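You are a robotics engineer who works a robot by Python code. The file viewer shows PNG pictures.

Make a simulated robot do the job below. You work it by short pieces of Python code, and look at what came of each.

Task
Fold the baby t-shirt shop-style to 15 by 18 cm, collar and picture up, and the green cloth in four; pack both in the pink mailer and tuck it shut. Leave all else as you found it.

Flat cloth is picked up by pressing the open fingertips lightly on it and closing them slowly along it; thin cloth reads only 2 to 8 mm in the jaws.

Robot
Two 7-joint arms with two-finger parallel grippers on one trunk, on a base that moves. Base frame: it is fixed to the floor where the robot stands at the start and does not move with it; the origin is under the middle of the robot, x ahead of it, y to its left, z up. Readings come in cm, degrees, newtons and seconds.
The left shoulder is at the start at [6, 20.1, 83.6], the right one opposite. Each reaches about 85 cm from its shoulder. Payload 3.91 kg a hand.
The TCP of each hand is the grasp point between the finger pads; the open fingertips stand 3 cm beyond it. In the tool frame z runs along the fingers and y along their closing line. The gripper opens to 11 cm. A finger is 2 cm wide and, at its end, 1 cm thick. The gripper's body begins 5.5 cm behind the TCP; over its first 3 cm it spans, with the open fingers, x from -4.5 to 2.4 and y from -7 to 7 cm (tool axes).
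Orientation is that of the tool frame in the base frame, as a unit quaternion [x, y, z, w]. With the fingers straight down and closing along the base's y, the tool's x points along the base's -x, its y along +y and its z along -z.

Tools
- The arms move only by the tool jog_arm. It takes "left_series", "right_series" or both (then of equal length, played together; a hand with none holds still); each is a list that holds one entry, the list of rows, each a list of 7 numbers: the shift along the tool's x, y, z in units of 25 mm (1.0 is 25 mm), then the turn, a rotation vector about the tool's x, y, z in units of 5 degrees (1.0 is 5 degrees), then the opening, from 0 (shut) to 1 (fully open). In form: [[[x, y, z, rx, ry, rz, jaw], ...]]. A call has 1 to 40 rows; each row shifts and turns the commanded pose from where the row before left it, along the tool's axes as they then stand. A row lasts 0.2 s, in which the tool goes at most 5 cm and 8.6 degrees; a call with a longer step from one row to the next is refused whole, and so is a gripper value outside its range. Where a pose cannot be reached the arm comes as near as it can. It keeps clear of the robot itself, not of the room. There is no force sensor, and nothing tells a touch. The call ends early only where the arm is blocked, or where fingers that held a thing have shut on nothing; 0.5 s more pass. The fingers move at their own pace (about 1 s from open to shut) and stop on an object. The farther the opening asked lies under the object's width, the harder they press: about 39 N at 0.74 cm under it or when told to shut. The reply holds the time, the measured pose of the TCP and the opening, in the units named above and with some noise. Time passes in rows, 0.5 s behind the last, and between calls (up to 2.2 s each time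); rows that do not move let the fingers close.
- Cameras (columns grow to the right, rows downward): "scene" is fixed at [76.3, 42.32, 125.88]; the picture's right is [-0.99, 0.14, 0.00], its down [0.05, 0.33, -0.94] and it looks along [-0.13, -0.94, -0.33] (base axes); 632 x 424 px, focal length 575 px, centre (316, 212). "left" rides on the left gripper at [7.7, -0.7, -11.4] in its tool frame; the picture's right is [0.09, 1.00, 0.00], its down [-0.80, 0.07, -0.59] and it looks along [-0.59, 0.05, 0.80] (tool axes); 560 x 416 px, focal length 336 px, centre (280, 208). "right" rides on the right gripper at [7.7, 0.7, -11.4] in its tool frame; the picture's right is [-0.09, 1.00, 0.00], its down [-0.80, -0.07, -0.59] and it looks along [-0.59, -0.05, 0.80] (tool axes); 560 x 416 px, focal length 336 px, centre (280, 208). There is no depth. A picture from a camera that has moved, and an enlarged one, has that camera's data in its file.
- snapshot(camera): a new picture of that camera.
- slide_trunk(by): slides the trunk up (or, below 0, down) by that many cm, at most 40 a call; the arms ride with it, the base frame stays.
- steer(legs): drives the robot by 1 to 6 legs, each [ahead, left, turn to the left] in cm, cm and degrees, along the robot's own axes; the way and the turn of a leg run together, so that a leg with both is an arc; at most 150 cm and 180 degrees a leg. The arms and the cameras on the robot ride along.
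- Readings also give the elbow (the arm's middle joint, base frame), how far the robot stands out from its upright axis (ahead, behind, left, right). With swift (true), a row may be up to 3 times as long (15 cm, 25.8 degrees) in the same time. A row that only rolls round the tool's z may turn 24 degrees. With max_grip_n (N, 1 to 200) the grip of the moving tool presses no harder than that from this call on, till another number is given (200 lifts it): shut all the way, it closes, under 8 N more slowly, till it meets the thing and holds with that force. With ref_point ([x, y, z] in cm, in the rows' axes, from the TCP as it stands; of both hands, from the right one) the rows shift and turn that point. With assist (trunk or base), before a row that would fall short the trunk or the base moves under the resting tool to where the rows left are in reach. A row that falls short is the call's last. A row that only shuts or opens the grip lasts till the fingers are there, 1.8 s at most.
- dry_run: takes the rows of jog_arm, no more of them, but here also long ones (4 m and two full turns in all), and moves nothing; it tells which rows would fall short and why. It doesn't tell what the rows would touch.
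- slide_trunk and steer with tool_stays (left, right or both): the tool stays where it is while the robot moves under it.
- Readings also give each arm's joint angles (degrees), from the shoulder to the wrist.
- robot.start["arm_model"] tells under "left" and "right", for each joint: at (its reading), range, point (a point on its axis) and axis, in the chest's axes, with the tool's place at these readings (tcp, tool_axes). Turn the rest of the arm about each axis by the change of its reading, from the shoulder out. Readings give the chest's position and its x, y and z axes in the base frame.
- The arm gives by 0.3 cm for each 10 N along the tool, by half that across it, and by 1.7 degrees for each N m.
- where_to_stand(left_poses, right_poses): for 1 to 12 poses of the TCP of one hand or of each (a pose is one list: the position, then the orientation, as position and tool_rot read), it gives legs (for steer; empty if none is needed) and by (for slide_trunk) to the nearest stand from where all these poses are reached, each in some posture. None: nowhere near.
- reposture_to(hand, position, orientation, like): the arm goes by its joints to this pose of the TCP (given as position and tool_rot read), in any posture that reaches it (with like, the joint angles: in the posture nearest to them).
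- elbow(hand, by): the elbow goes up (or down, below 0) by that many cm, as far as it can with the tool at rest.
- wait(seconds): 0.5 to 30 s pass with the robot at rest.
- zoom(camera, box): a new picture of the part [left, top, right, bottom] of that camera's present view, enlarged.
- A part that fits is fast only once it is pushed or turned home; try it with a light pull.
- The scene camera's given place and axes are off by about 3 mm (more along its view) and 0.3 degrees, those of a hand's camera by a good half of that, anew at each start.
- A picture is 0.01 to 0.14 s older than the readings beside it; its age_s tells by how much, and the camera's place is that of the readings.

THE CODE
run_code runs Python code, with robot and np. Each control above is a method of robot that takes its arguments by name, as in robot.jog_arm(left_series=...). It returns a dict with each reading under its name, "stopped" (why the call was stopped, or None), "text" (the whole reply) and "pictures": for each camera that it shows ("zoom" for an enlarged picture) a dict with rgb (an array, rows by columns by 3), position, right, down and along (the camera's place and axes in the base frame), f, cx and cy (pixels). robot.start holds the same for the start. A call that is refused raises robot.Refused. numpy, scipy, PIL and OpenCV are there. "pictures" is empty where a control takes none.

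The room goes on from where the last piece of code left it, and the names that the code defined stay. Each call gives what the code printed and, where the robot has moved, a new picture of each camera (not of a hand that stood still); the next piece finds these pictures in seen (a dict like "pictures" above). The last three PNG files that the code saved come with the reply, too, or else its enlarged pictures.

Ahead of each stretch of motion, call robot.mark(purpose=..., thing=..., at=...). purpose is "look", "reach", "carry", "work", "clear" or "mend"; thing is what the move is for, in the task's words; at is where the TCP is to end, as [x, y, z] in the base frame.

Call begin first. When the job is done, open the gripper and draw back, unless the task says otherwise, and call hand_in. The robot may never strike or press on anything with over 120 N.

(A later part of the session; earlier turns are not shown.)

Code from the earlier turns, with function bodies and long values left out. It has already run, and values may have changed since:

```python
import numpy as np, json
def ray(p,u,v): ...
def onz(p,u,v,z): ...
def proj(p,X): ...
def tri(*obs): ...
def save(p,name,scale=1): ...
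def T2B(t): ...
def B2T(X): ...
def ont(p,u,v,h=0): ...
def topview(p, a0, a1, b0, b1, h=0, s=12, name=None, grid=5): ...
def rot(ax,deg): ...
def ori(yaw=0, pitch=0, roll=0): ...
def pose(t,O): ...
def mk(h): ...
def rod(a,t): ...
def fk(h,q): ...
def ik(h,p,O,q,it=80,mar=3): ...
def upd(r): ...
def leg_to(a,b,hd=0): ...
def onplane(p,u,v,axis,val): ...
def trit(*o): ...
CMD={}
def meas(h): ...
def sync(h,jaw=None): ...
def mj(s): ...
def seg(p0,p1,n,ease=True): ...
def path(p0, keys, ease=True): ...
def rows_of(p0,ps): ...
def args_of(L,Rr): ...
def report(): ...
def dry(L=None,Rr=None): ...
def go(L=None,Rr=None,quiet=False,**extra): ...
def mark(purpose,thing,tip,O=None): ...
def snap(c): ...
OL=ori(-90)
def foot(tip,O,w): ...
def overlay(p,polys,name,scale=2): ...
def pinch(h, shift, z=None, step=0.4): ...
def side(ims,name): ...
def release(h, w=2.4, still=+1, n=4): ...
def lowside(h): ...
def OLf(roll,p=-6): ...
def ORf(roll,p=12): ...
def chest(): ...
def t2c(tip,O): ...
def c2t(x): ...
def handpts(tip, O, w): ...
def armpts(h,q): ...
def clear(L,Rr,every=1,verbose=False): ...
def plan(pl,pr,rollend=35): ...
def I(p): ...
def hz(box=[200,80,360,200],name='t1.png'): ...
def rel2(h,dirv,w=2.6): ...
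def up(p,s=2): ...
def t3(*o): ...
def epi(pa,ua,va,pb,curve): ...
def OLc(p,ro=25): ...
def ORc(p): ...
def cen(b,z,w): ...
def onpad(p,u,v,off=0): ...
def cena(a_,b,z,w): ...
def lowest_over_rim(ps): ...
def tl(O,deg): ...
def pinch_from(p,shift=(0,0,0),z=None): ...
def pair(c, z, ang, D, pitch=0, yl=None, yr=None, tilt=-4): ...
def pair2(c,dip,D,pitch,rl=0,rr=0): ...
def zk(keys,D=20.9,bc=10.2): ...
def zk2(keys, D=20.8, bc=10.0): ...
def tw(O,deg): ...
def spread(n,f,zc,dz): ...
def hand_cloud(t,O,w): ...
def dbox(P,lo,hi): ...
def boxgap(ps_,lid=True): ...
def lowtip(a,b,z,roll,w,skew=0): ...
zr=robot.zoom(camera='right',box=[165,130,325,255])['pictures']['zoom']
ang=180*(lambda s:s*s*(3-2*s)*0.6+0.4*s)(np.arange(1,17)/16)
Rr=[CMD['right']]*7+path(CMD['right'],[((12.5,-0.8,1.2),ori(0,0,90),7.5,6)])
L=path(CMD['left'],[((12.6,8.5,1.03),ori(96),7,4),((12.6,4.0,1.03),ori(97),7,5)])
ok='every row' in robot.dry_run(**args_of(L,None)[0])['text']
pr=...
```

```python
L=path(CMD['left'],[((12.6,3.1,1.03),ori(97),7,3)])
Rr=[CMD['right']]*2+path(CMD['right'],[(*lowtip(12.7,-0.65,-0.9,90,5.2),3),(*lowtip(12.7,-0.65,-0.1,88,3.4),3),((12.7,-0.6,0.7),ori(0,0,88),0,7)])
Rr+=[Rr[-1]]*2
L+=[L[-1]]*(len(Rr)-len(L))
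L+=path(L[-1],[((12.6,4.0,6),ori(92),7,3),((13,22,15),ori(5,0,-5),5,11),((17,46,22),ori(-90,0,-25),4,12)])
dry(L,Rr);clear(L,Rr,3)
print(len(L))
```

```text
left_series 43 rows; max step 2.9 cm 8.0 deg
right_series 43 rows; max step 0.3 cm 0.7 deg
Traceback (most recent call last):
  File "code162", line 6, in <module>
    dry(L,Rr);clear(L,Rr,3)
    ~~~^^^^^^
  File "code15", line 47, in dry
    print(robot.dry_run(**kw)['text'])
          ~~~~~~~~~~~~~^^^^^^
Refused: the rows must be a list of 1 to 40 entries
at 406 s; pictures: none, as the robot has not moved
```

```python
L=L[:20]
dry(L,Rr)
ok='every row' in robot.dry_run(**args_of(L,Rr)[0])['text'];print(ok)
if ok:
    mark('reach','baby t-shirt',(12.7,-0.6,0.7),ori(0,0,88))
    go(L,Rr)
    pr=snap('right');save(pr,'r.png',2)
    zs=robot.zoom(camera='scene',box=[300,190,450,290])['pictures']['zoom'];save(zs,'s.png',2)
```

```text
left_series 20 rows; max step 2.2 cm 1.7 deg
right_series 20 rows; max step 0.3 cm 0.7 deg
every row is in reach
True
t 416.3
left tip [12.61  4.04  5.99] err [ 0.01  0.04 -0.01] rot err 0.3 w 6.98 q [-75.1, 77.7, -36.6, 64.5, 28.8, 64.1, 134.0]
right tip [12.64 -0.57  0.83] err [-0.06  0.03  0.13] rot err 0.3 w 0.82 q [76.7, 73.4, 40.1, 76.7, 5.3, 91.0, -45.0]
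at 418 s; pictures: scene, right, left, r.png, s.png
```

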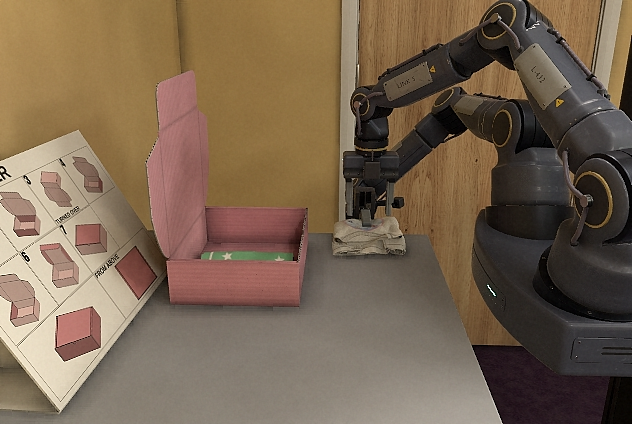

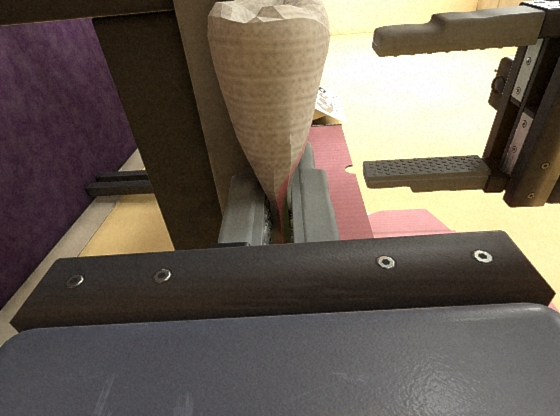

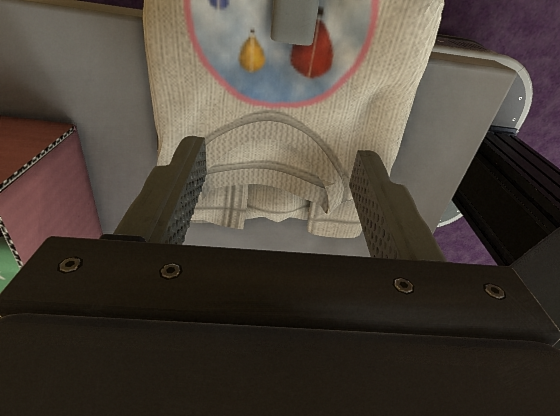

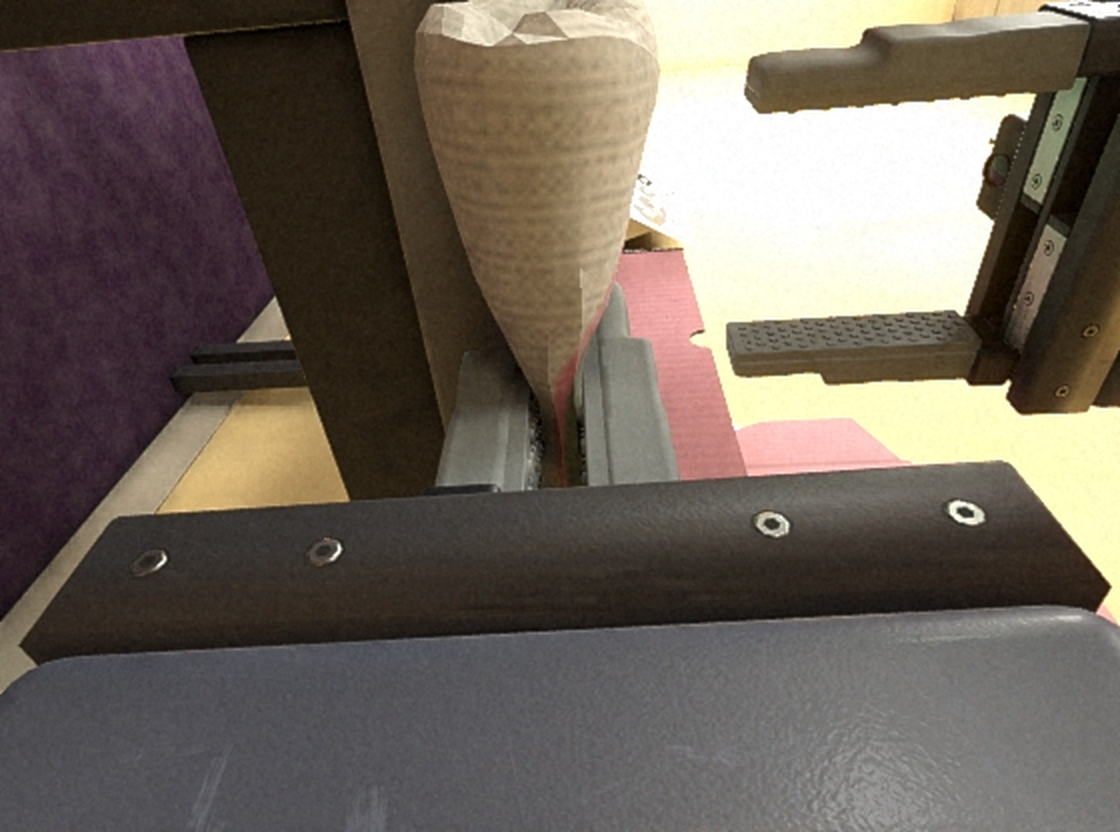

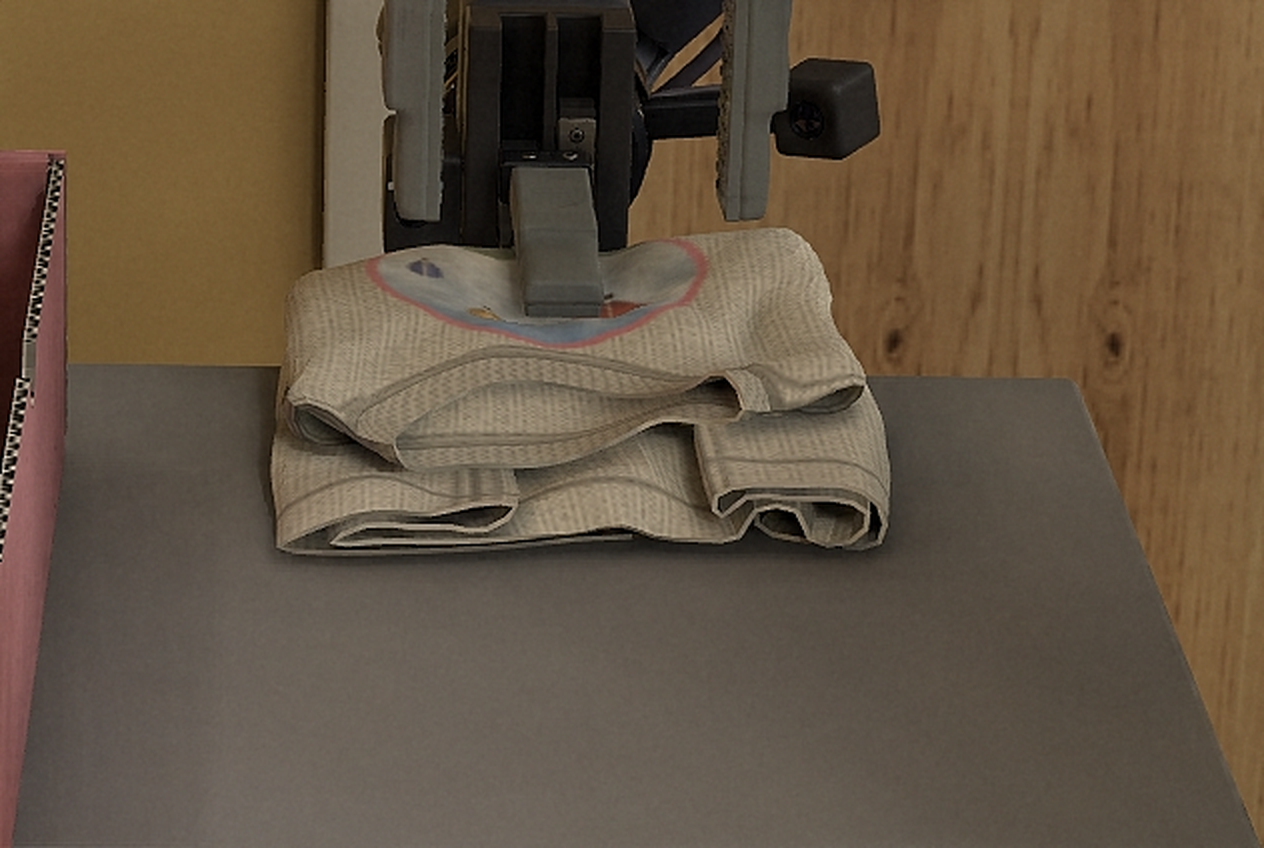

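```python
L=path(CMD['left'],[((13,24,16),ori(5,0,-5),5,11),((17,48,21),ori(-90,0,-22),4,12)])
Rr=[CMD['right']]*8+path(CMD['right'],[((12.7,1.0,4.5),ori(0,0,74),0,4),((12.7,4.5,9.5),ori(0,0,62),0,5),((12.7,7.5,13.3),ori(0,0,60),0,5)])
dry(L,Rr);clear(L,Rr,3)
ok='every row' in robot.dry_run(**args_of(L,Rr)[0])['text'];print(ok)
if ok:
    mark('carry','baby t-shirt',(36.6,18,3.3),ori(0,0,36))
    go(L,Rr)
    pr=snap('right');save(pr,'r.png',2)
    zs=robot.zoom(camera='scene',box=[290,150,470,280])['pictures']['zoom'];save(zs,'s.png',2)
```

```text
left_series 23 rows; max step 2.8 cm 8.0 deg
right_series 23 rows; max step 1.5 cm 3.5 deg
every row is in reach
arm gap [ 6.7  9.7 14.5 16.9 23.1 28.7 28.7 28.7] q [-15.  11. -18. 108.   6.  62. -95.] [ 74.  36.  50. 110.   9.  64. -31.]
True
t 423.5
left tip [16.97 48.08 20.97] err [-0.03  0.08 -0.03] rot err 0.1 w 4.17 q [-14.4, 10.7, -16.4, 107.8, 5.5, 62.0, -94.1]
right tip [12.72  7.59 13.42] err [0.02 0.09 0.12] rot err 0.2 w 0.82 q [75.0, 36.4, 51.2, 109.9, 8.9, 64.4, -30.5]
at 426 s; pictures: scene, right, left, r.png, s.png
```

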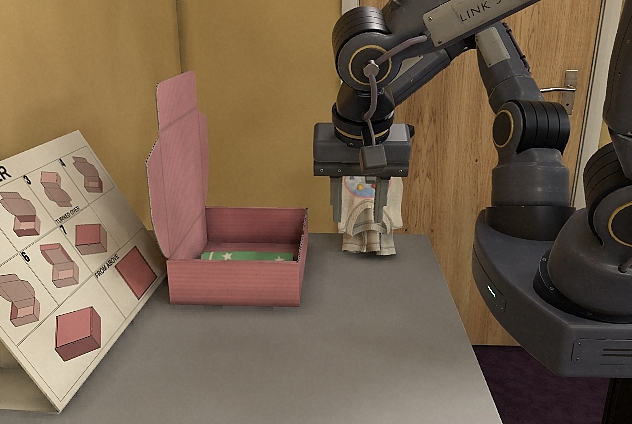

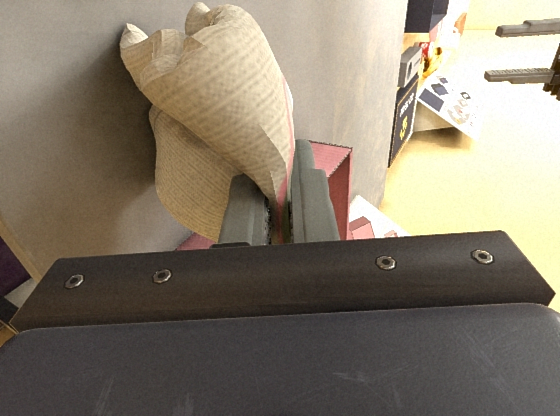

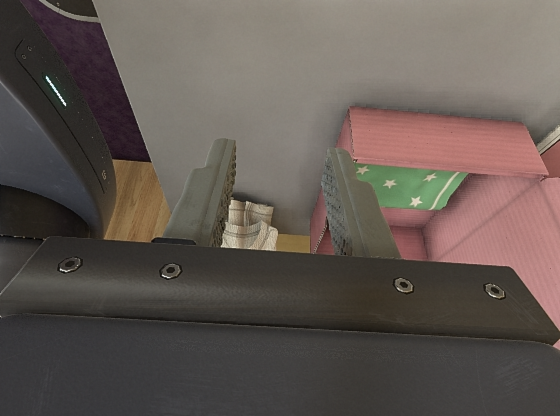

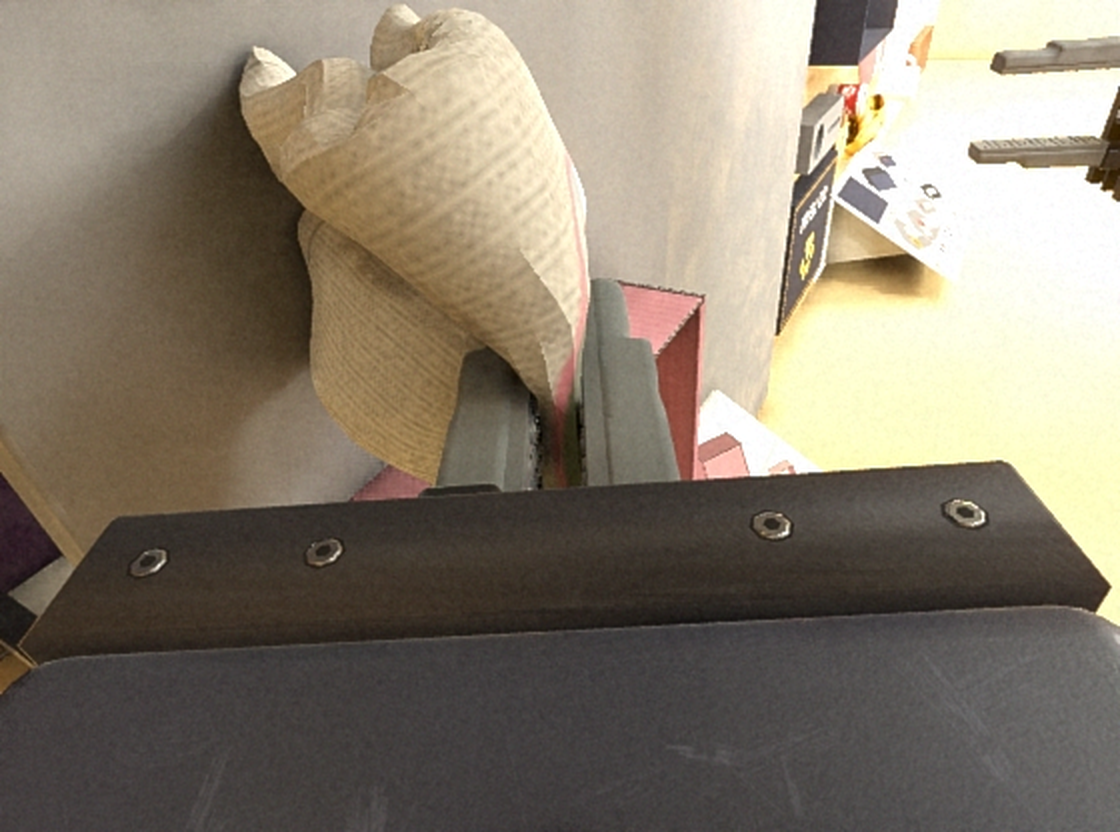

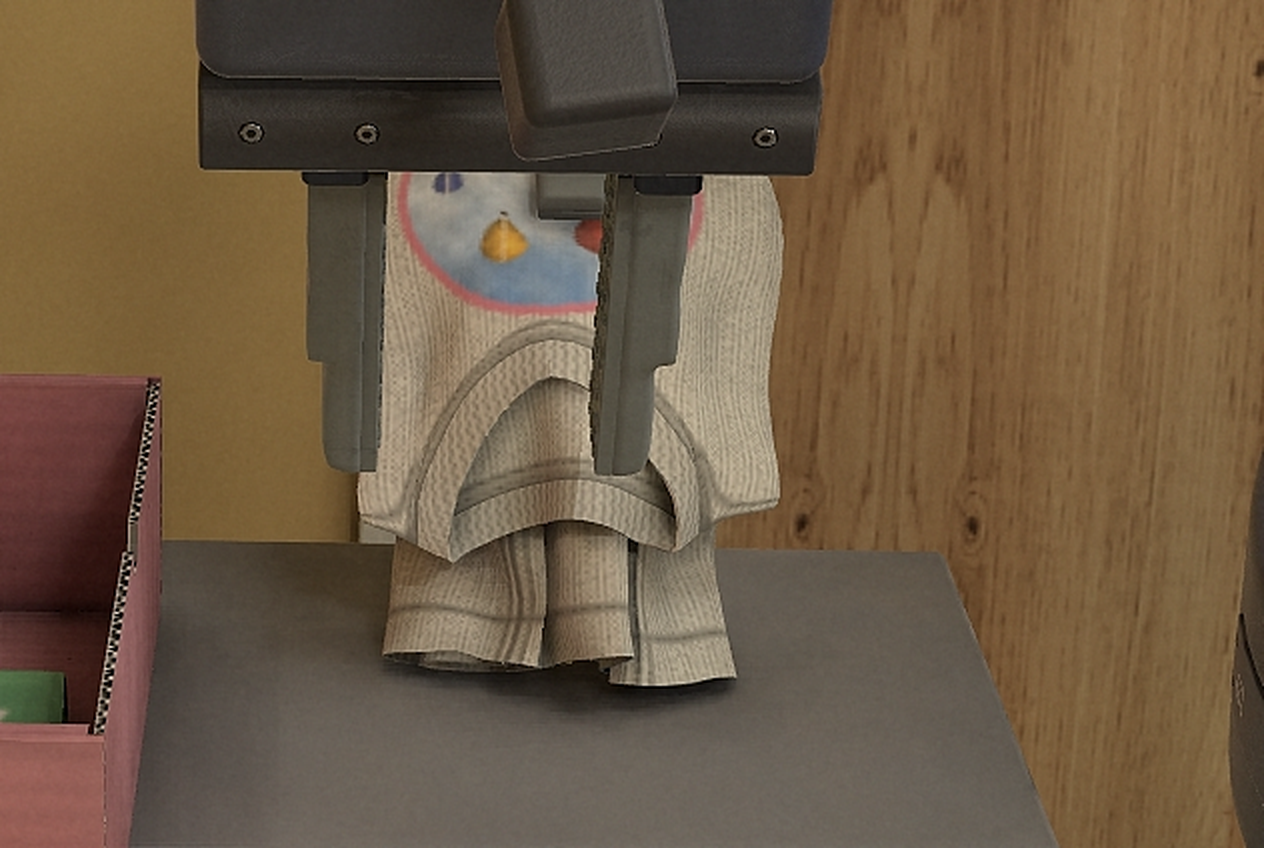

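```python
K=[((17,14,22.5),62,6),((29,23.5,23.5),62,6),((36.6,27.6,20.5),62,4),((36.6,28.2,16),62,3),((36.6,31.2,13.1),62,3),((36.6,27.5,11.2),60,3),((36.6,23.5,8.4),54,3),((36.6,20,5.4),44,3),((36.6,17.6,3.3),34,4)]
Rr=path(CMD['right'],[(p,ori(0,0,r),0,n) for p,r,n in K])
print(boxgap(Rr));dry(None,Rr);clear(None,Rr,3)
print(np.round([p[0] for p in Rr[3:16:2]],1))
```

```text
[13.  13.3 14.  14.6 15.  15.  14.6 14.3 14.2 14.3 13.1 11.1  8.8  6.3
  4.3  3.5  3.5  3.5  3.5  3.5  3.5  3.5  3.5  3.5  3.5  3.5  3.5  3.5
  3.5  2.7  2.   1.4  0.8  0.5  0.7]
right_series 35 rows; max step 2.9 cm 3.3 deg
every row is in reach
arm gap [28.7 28.7 28.7 26.8 24.8 25.1 25.1 23.6 26.8 28.7 28.7 28.7] q [-15.  11. -16. 108.   6.  62. -94.] [ 21.  61.  26.  68. -11.  56.  -1.]
[[14.9 11.2 19.8]
 [17.  14.  22.5]
 [20.2 17.1 23. ]
 [24.6 20.5 23.4]
 [29.  23.5 23.5]
 [33.8 26.  22.5]
 [36.6 27.6 20.5]]
at 426 s; pictures: scene
```

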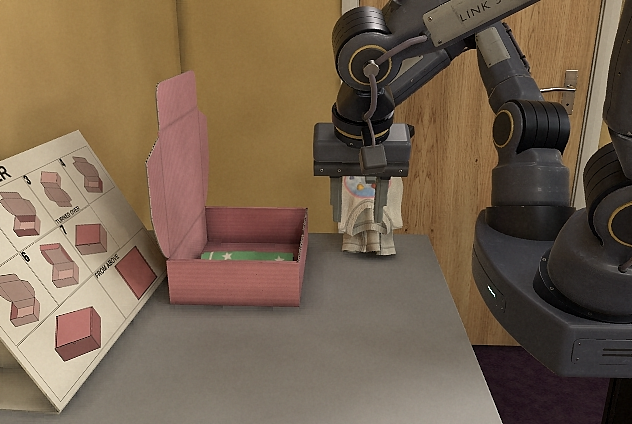

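```python
K[-2]=((36.6,20.2,5.5),44,3);K[-1]=((36.6,17.9,3.4),33,4)
Rr=path(CMD['right'],[(p,ori(0,0,r),0,n) for p,r,n in K])
print(boxgap(Rr[-5:]))
ok='every row' in robot.dry_run(**args_of(None,Rr)[0])['text'];print(ok)
if ok:
    go(None,Rr)
    pr=snap('right');save(pr,'r.png',2)
    zl=robot.zoom(camera='left',box=[320,95,560,275])['pictures']['zoom'];save(zl,'l.png',2)
    zs=robot.zoom(camera='scene',box=[150,180,330,300])['pictures']['zoom'];save(zs,'s.png',2)
```

```text
[2.2 1.7 1.2 0.9 1.1]
True
t 433.6
left tip [16.99 48.06 20.98] err [-0.01  0.06 -0.02] rot err 0.2 w 4.17 q [-14.5, 10.5, -16.3, 108.0, 5.6, 61.9, -94.0]
right tip [36.47 18.    3.39] err [-0.13  0.1  -0.01] rot err 0.2 w 0.82 q [19.0, 59.5, 24.4, 69.7, -9.7, 54.8, -0.4]
at 434 s; pictures: scene, right, r.png, l.png, s.png
```

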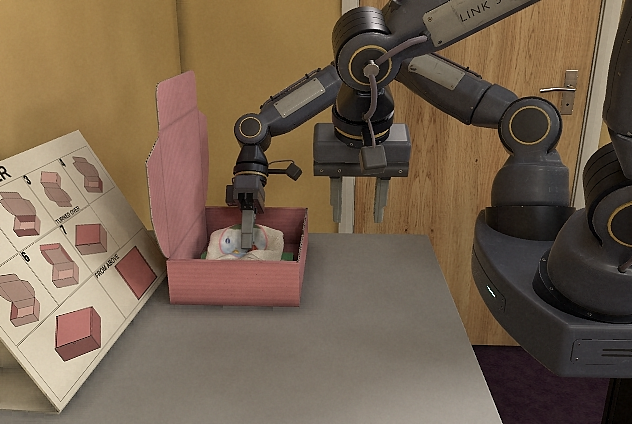

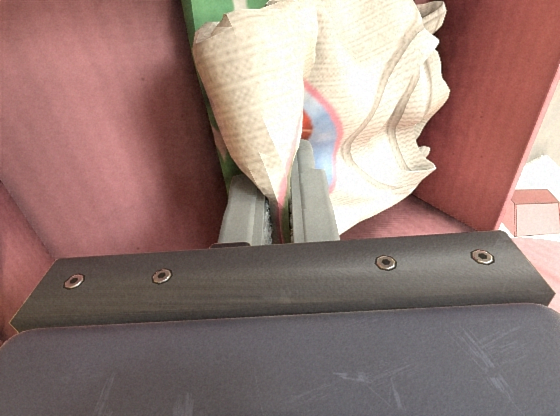

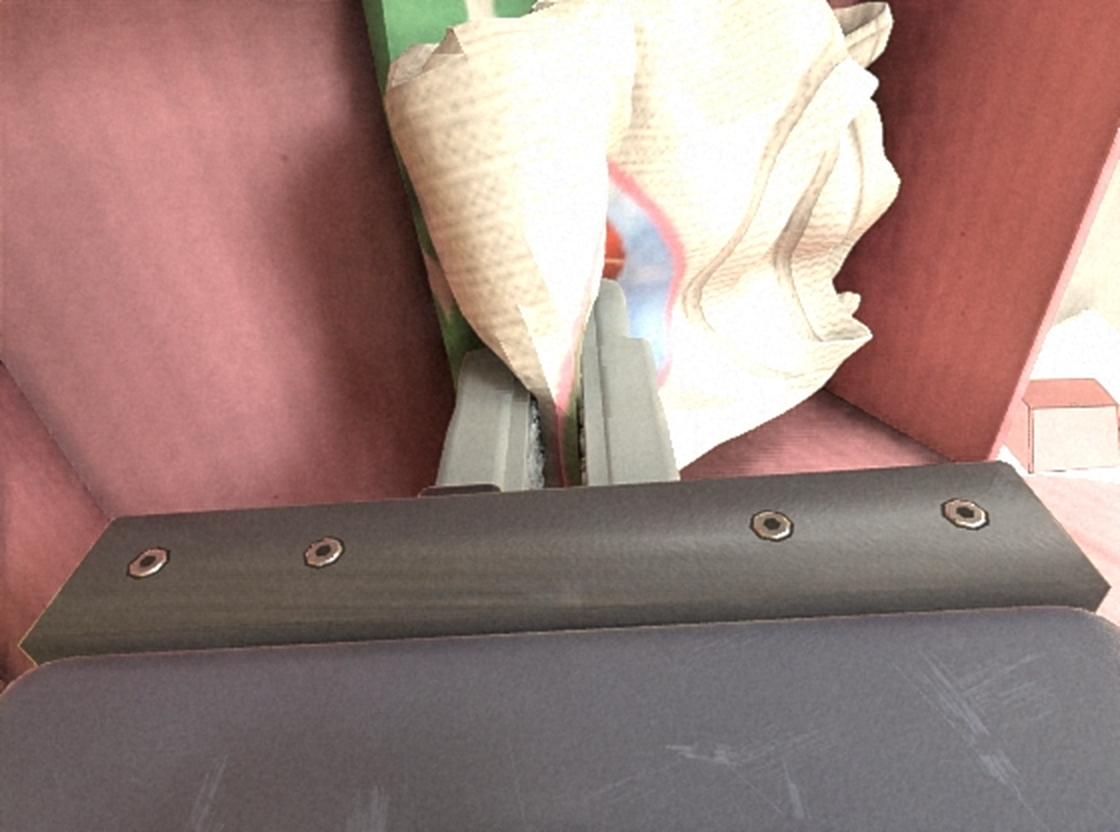

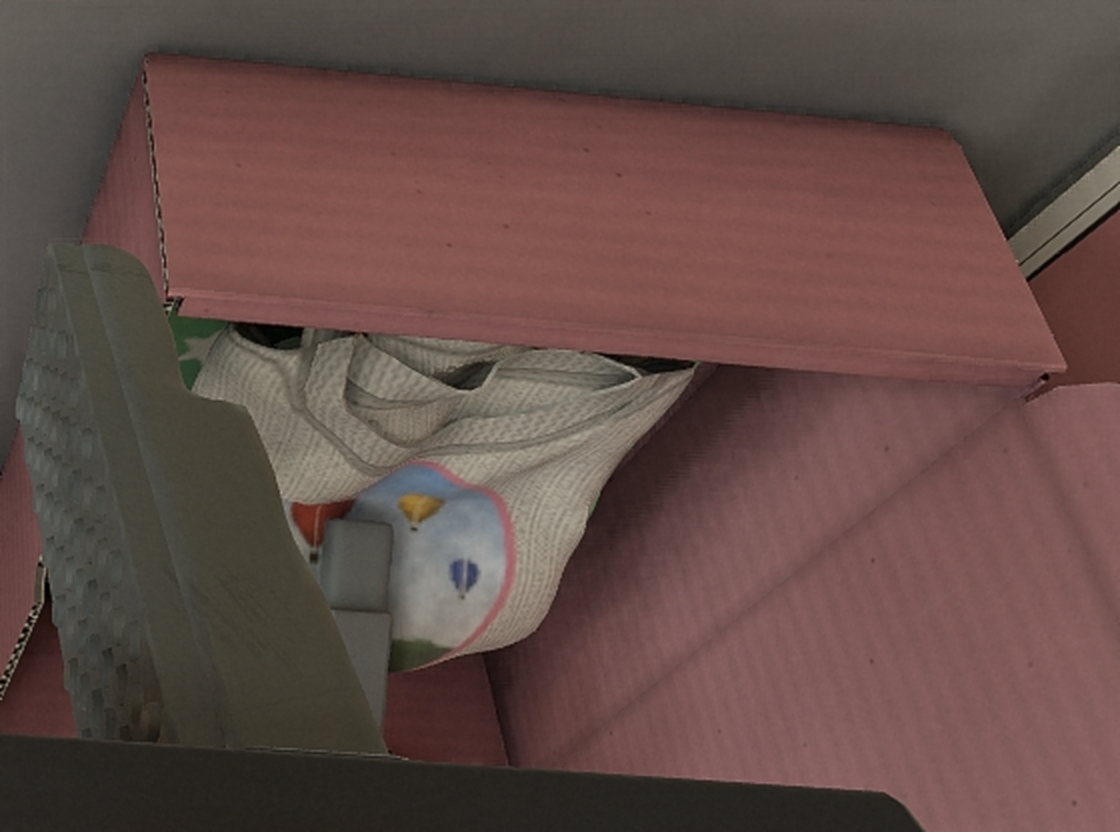

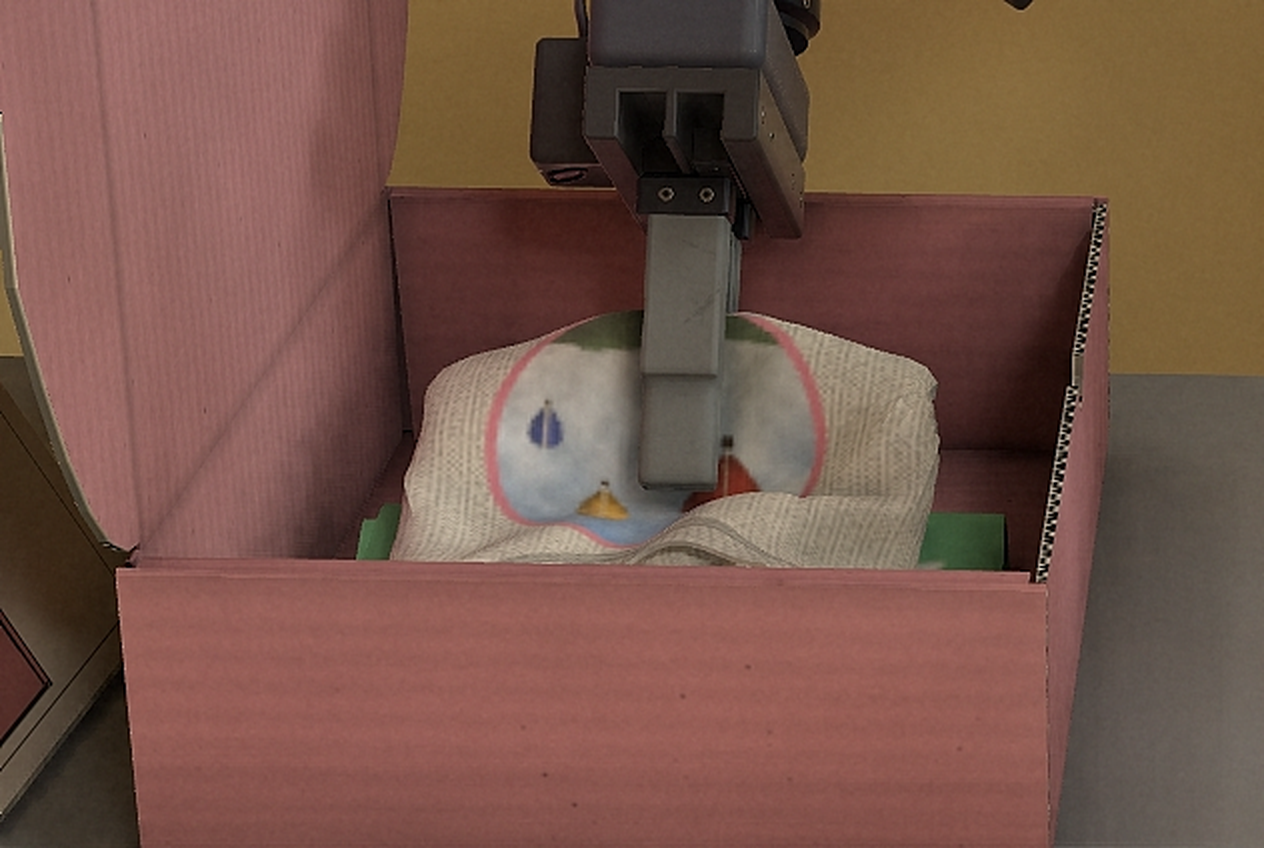

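```python
zr=robot.zoom(camera='right',box=[290,0,500,230])['pictures']['zoom'];save(zr,'r.png',2)
zl2=robot.zoom(camera='left',box=[350,140,480,245])['pictures']['zoom'];save(zl2,'l.png',2)
print('far collar tip',t3((pr,868,337),(zl,637,372)),'near collar tip',t3((pr,872,85),(zl,360,335)),'back collar peak',t3((pr,898,185),(zl,495,360)))
```

```text
far collar tip (array([40.38, 28.47,  4.94]), [0.06, 0.06]) near collar tip (array([33.  , 27.86,  3.93]), [0.07, 0.07]) back collar peak (array([35.93, 28.71,  4.93]), [0.42, 0.42])
at 434 s; pictures: r.png, l.png
```

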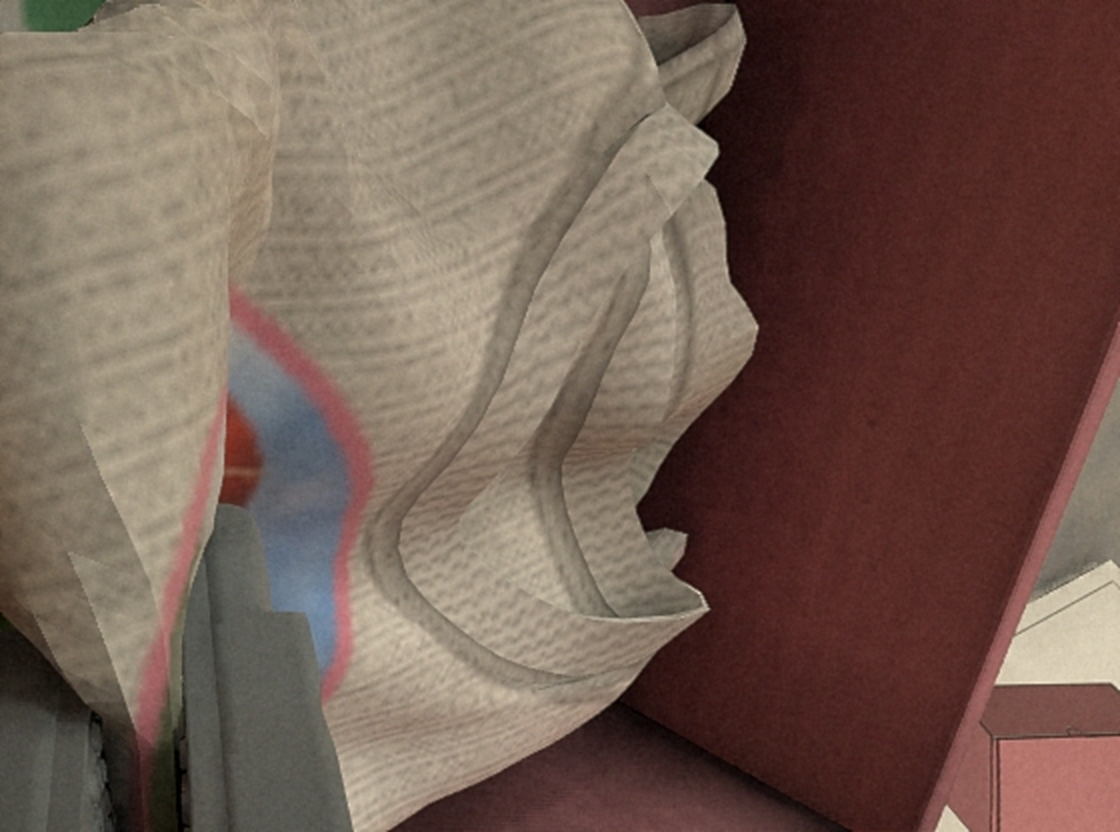

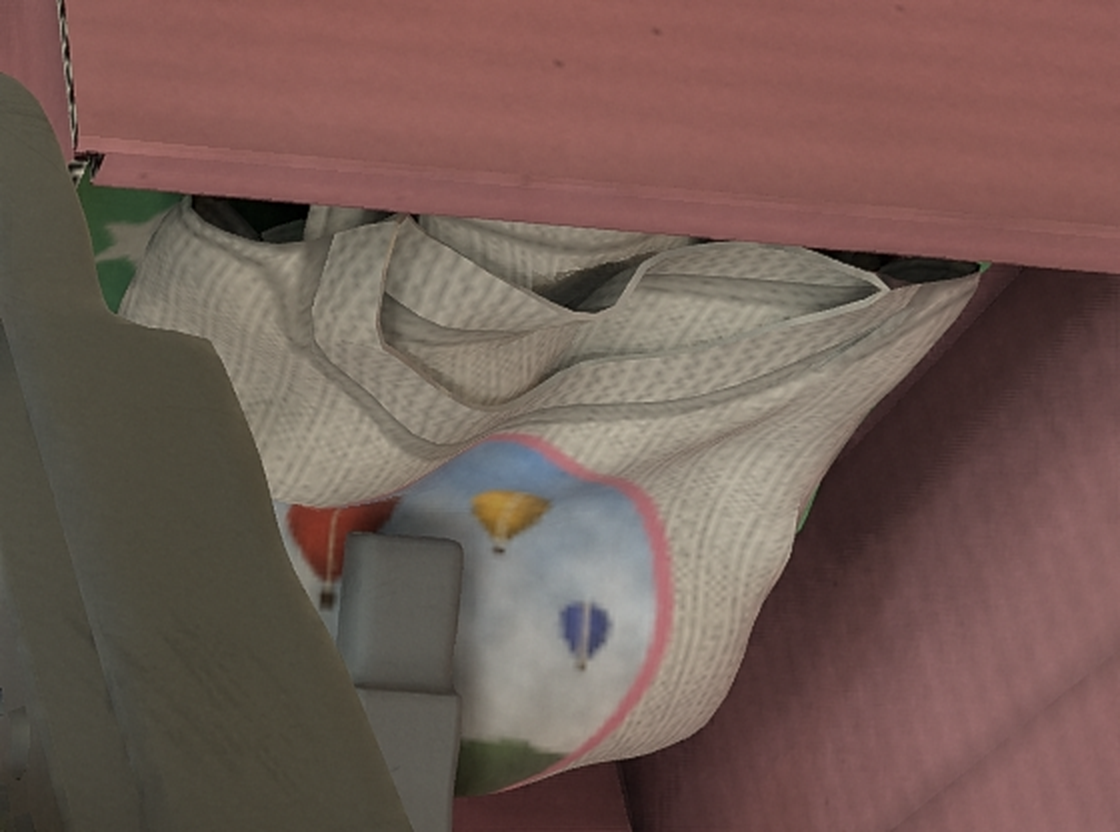

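```python
t,O,_=CMD['right']
Rr=[(t,O,1.8),(t+[0,0.1,0.1],O,2.8),(t+[0,0.2,0.2],O,3.8),(t+[0,0.2,0.2],O,4.2)]
Rr+=path(Rr[-1],[((36.6,17.0,5.2),ori(0,0,33),4.2,2),((36.6,15,6.9),ori(0,0,37),4.2,2),((36.6,12.2,8.6),ori(0,0,38),4.2,3),((36,12,12.5),ori(0,0,28),4.2,2),((31.5,20,17),ori(0,0,4),4.2,5)])
print(boxgap(Rr))
ok='every row' in robot.dry_run(**args_of(None,Rr)[0])['text'];print(ok)
if ok and boxgap(Rr).min()>0.5:
    mark('clear','baby t-shirt',Rr[-1][0],Rr[-1][1])
    go(None,Rr)
    pr=snap('right');zr=robot.zoom(camera='right',box=[130,10,430,240])['pictures']['zoom'];save(zr,'r.png',2);topview(pr,22,50,3,37,3.0,26,'t1.png',5)
    zl=robot.zoom(camera='left',box=[340,130,500,255])['pictures']['zoom'];save(zl,'l.png',2)
```

```text
[1.1 1.2 1.4 1.4 1.4 1.4 1.7 2.2 1.8 1.2 1.1 2.7 4.  4.8 5.9 7.2 8.1 8.6]
True
t 438.0
left tip [17.02 48.1  20.97] err [ 0.02  0.1  -0.03] rot err 0.2 w 4.17 q [-14.5, 10.5, -16.3, 107.9, 5.6, 62.0, -94.0]
right tip [31.45 20.09 17.08] err [-0.05  0.09  0.08] rot err 0.3 w 4.21 q [-5.9, 41.5, 15.3, 76.3, -27.1, 70.8, 28.6]
at 438 s; pictures: scene, right, r.png, t1.png, l.png
```

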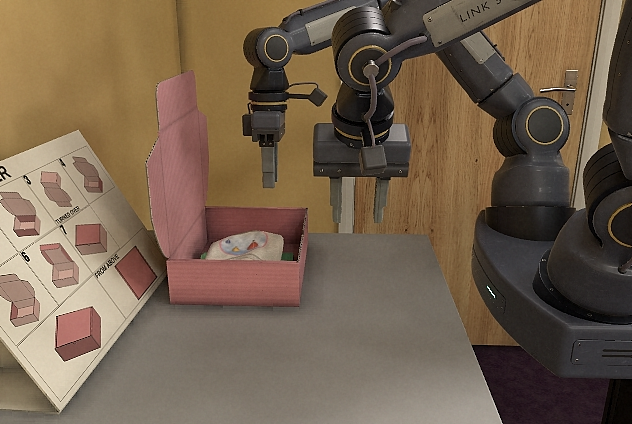

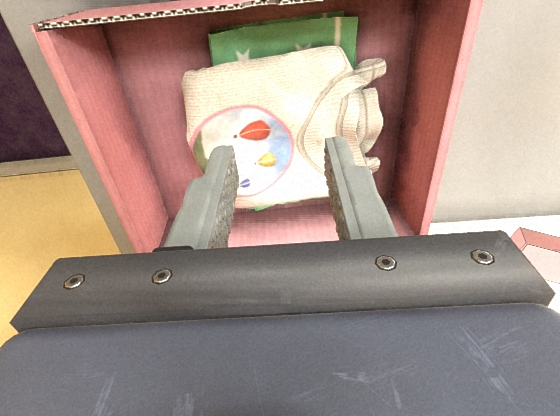

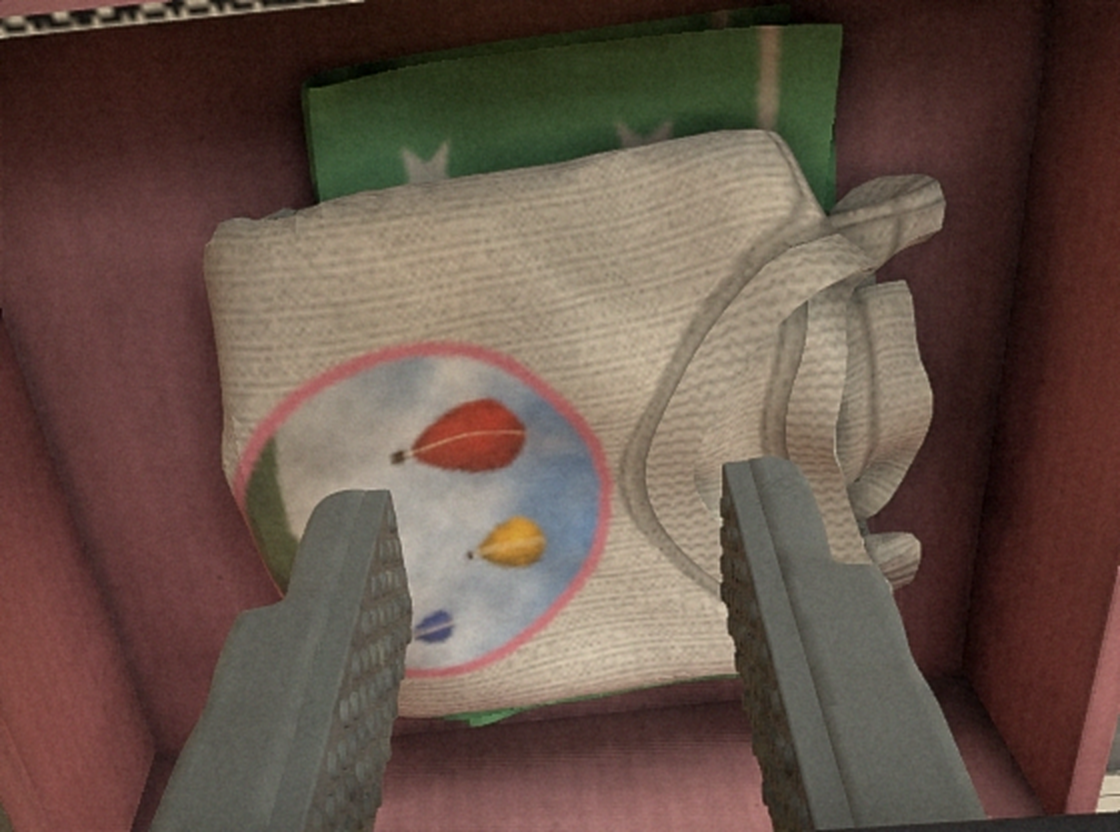

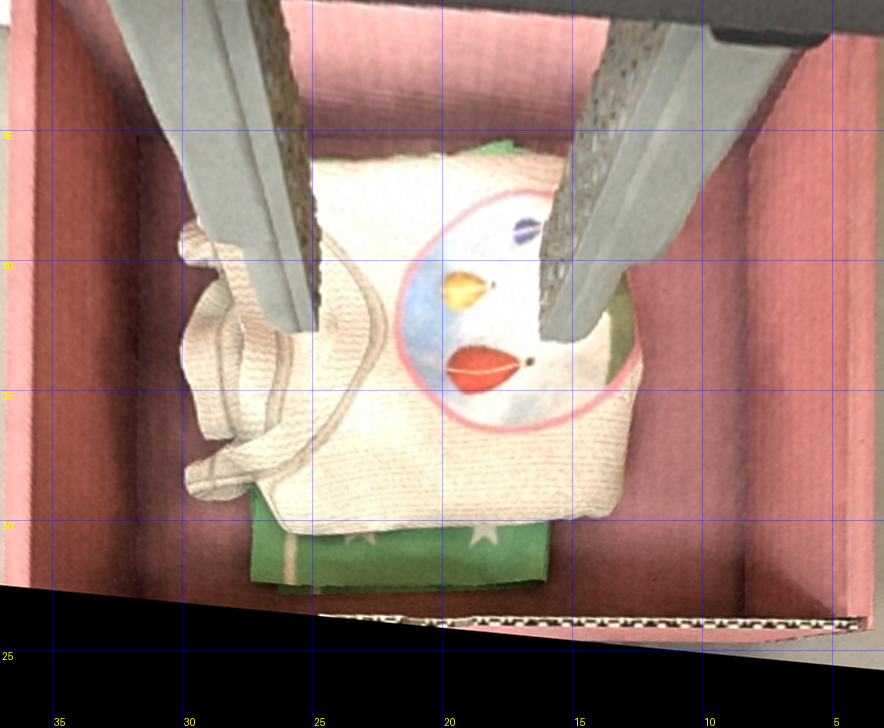

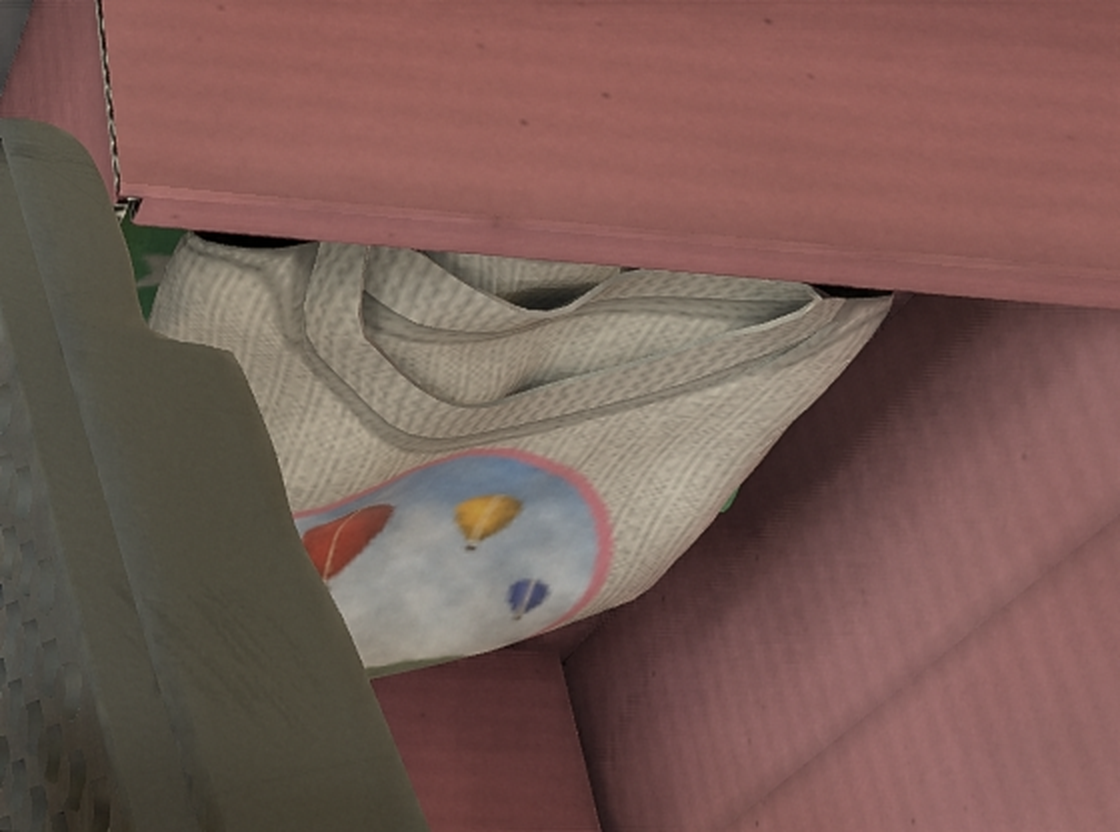

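```python
zs=robot.zoom(camera='scene',box=[0,55,330,320])['pictures']['zoom'];save(zs,'s.png',2)
zc=robot.zoom(camera='scene',box=[0,125,170,400])['pictures']['zoom'];save(zc,'s2.png',2)
zt=robot.zoom(camera='scene',box=[110,60,260,170])['pictures']['zoom'];save(zt,'s3.png',2)
```

```text
at 438 s; pictures: s.png, s2.png, s3.png
```

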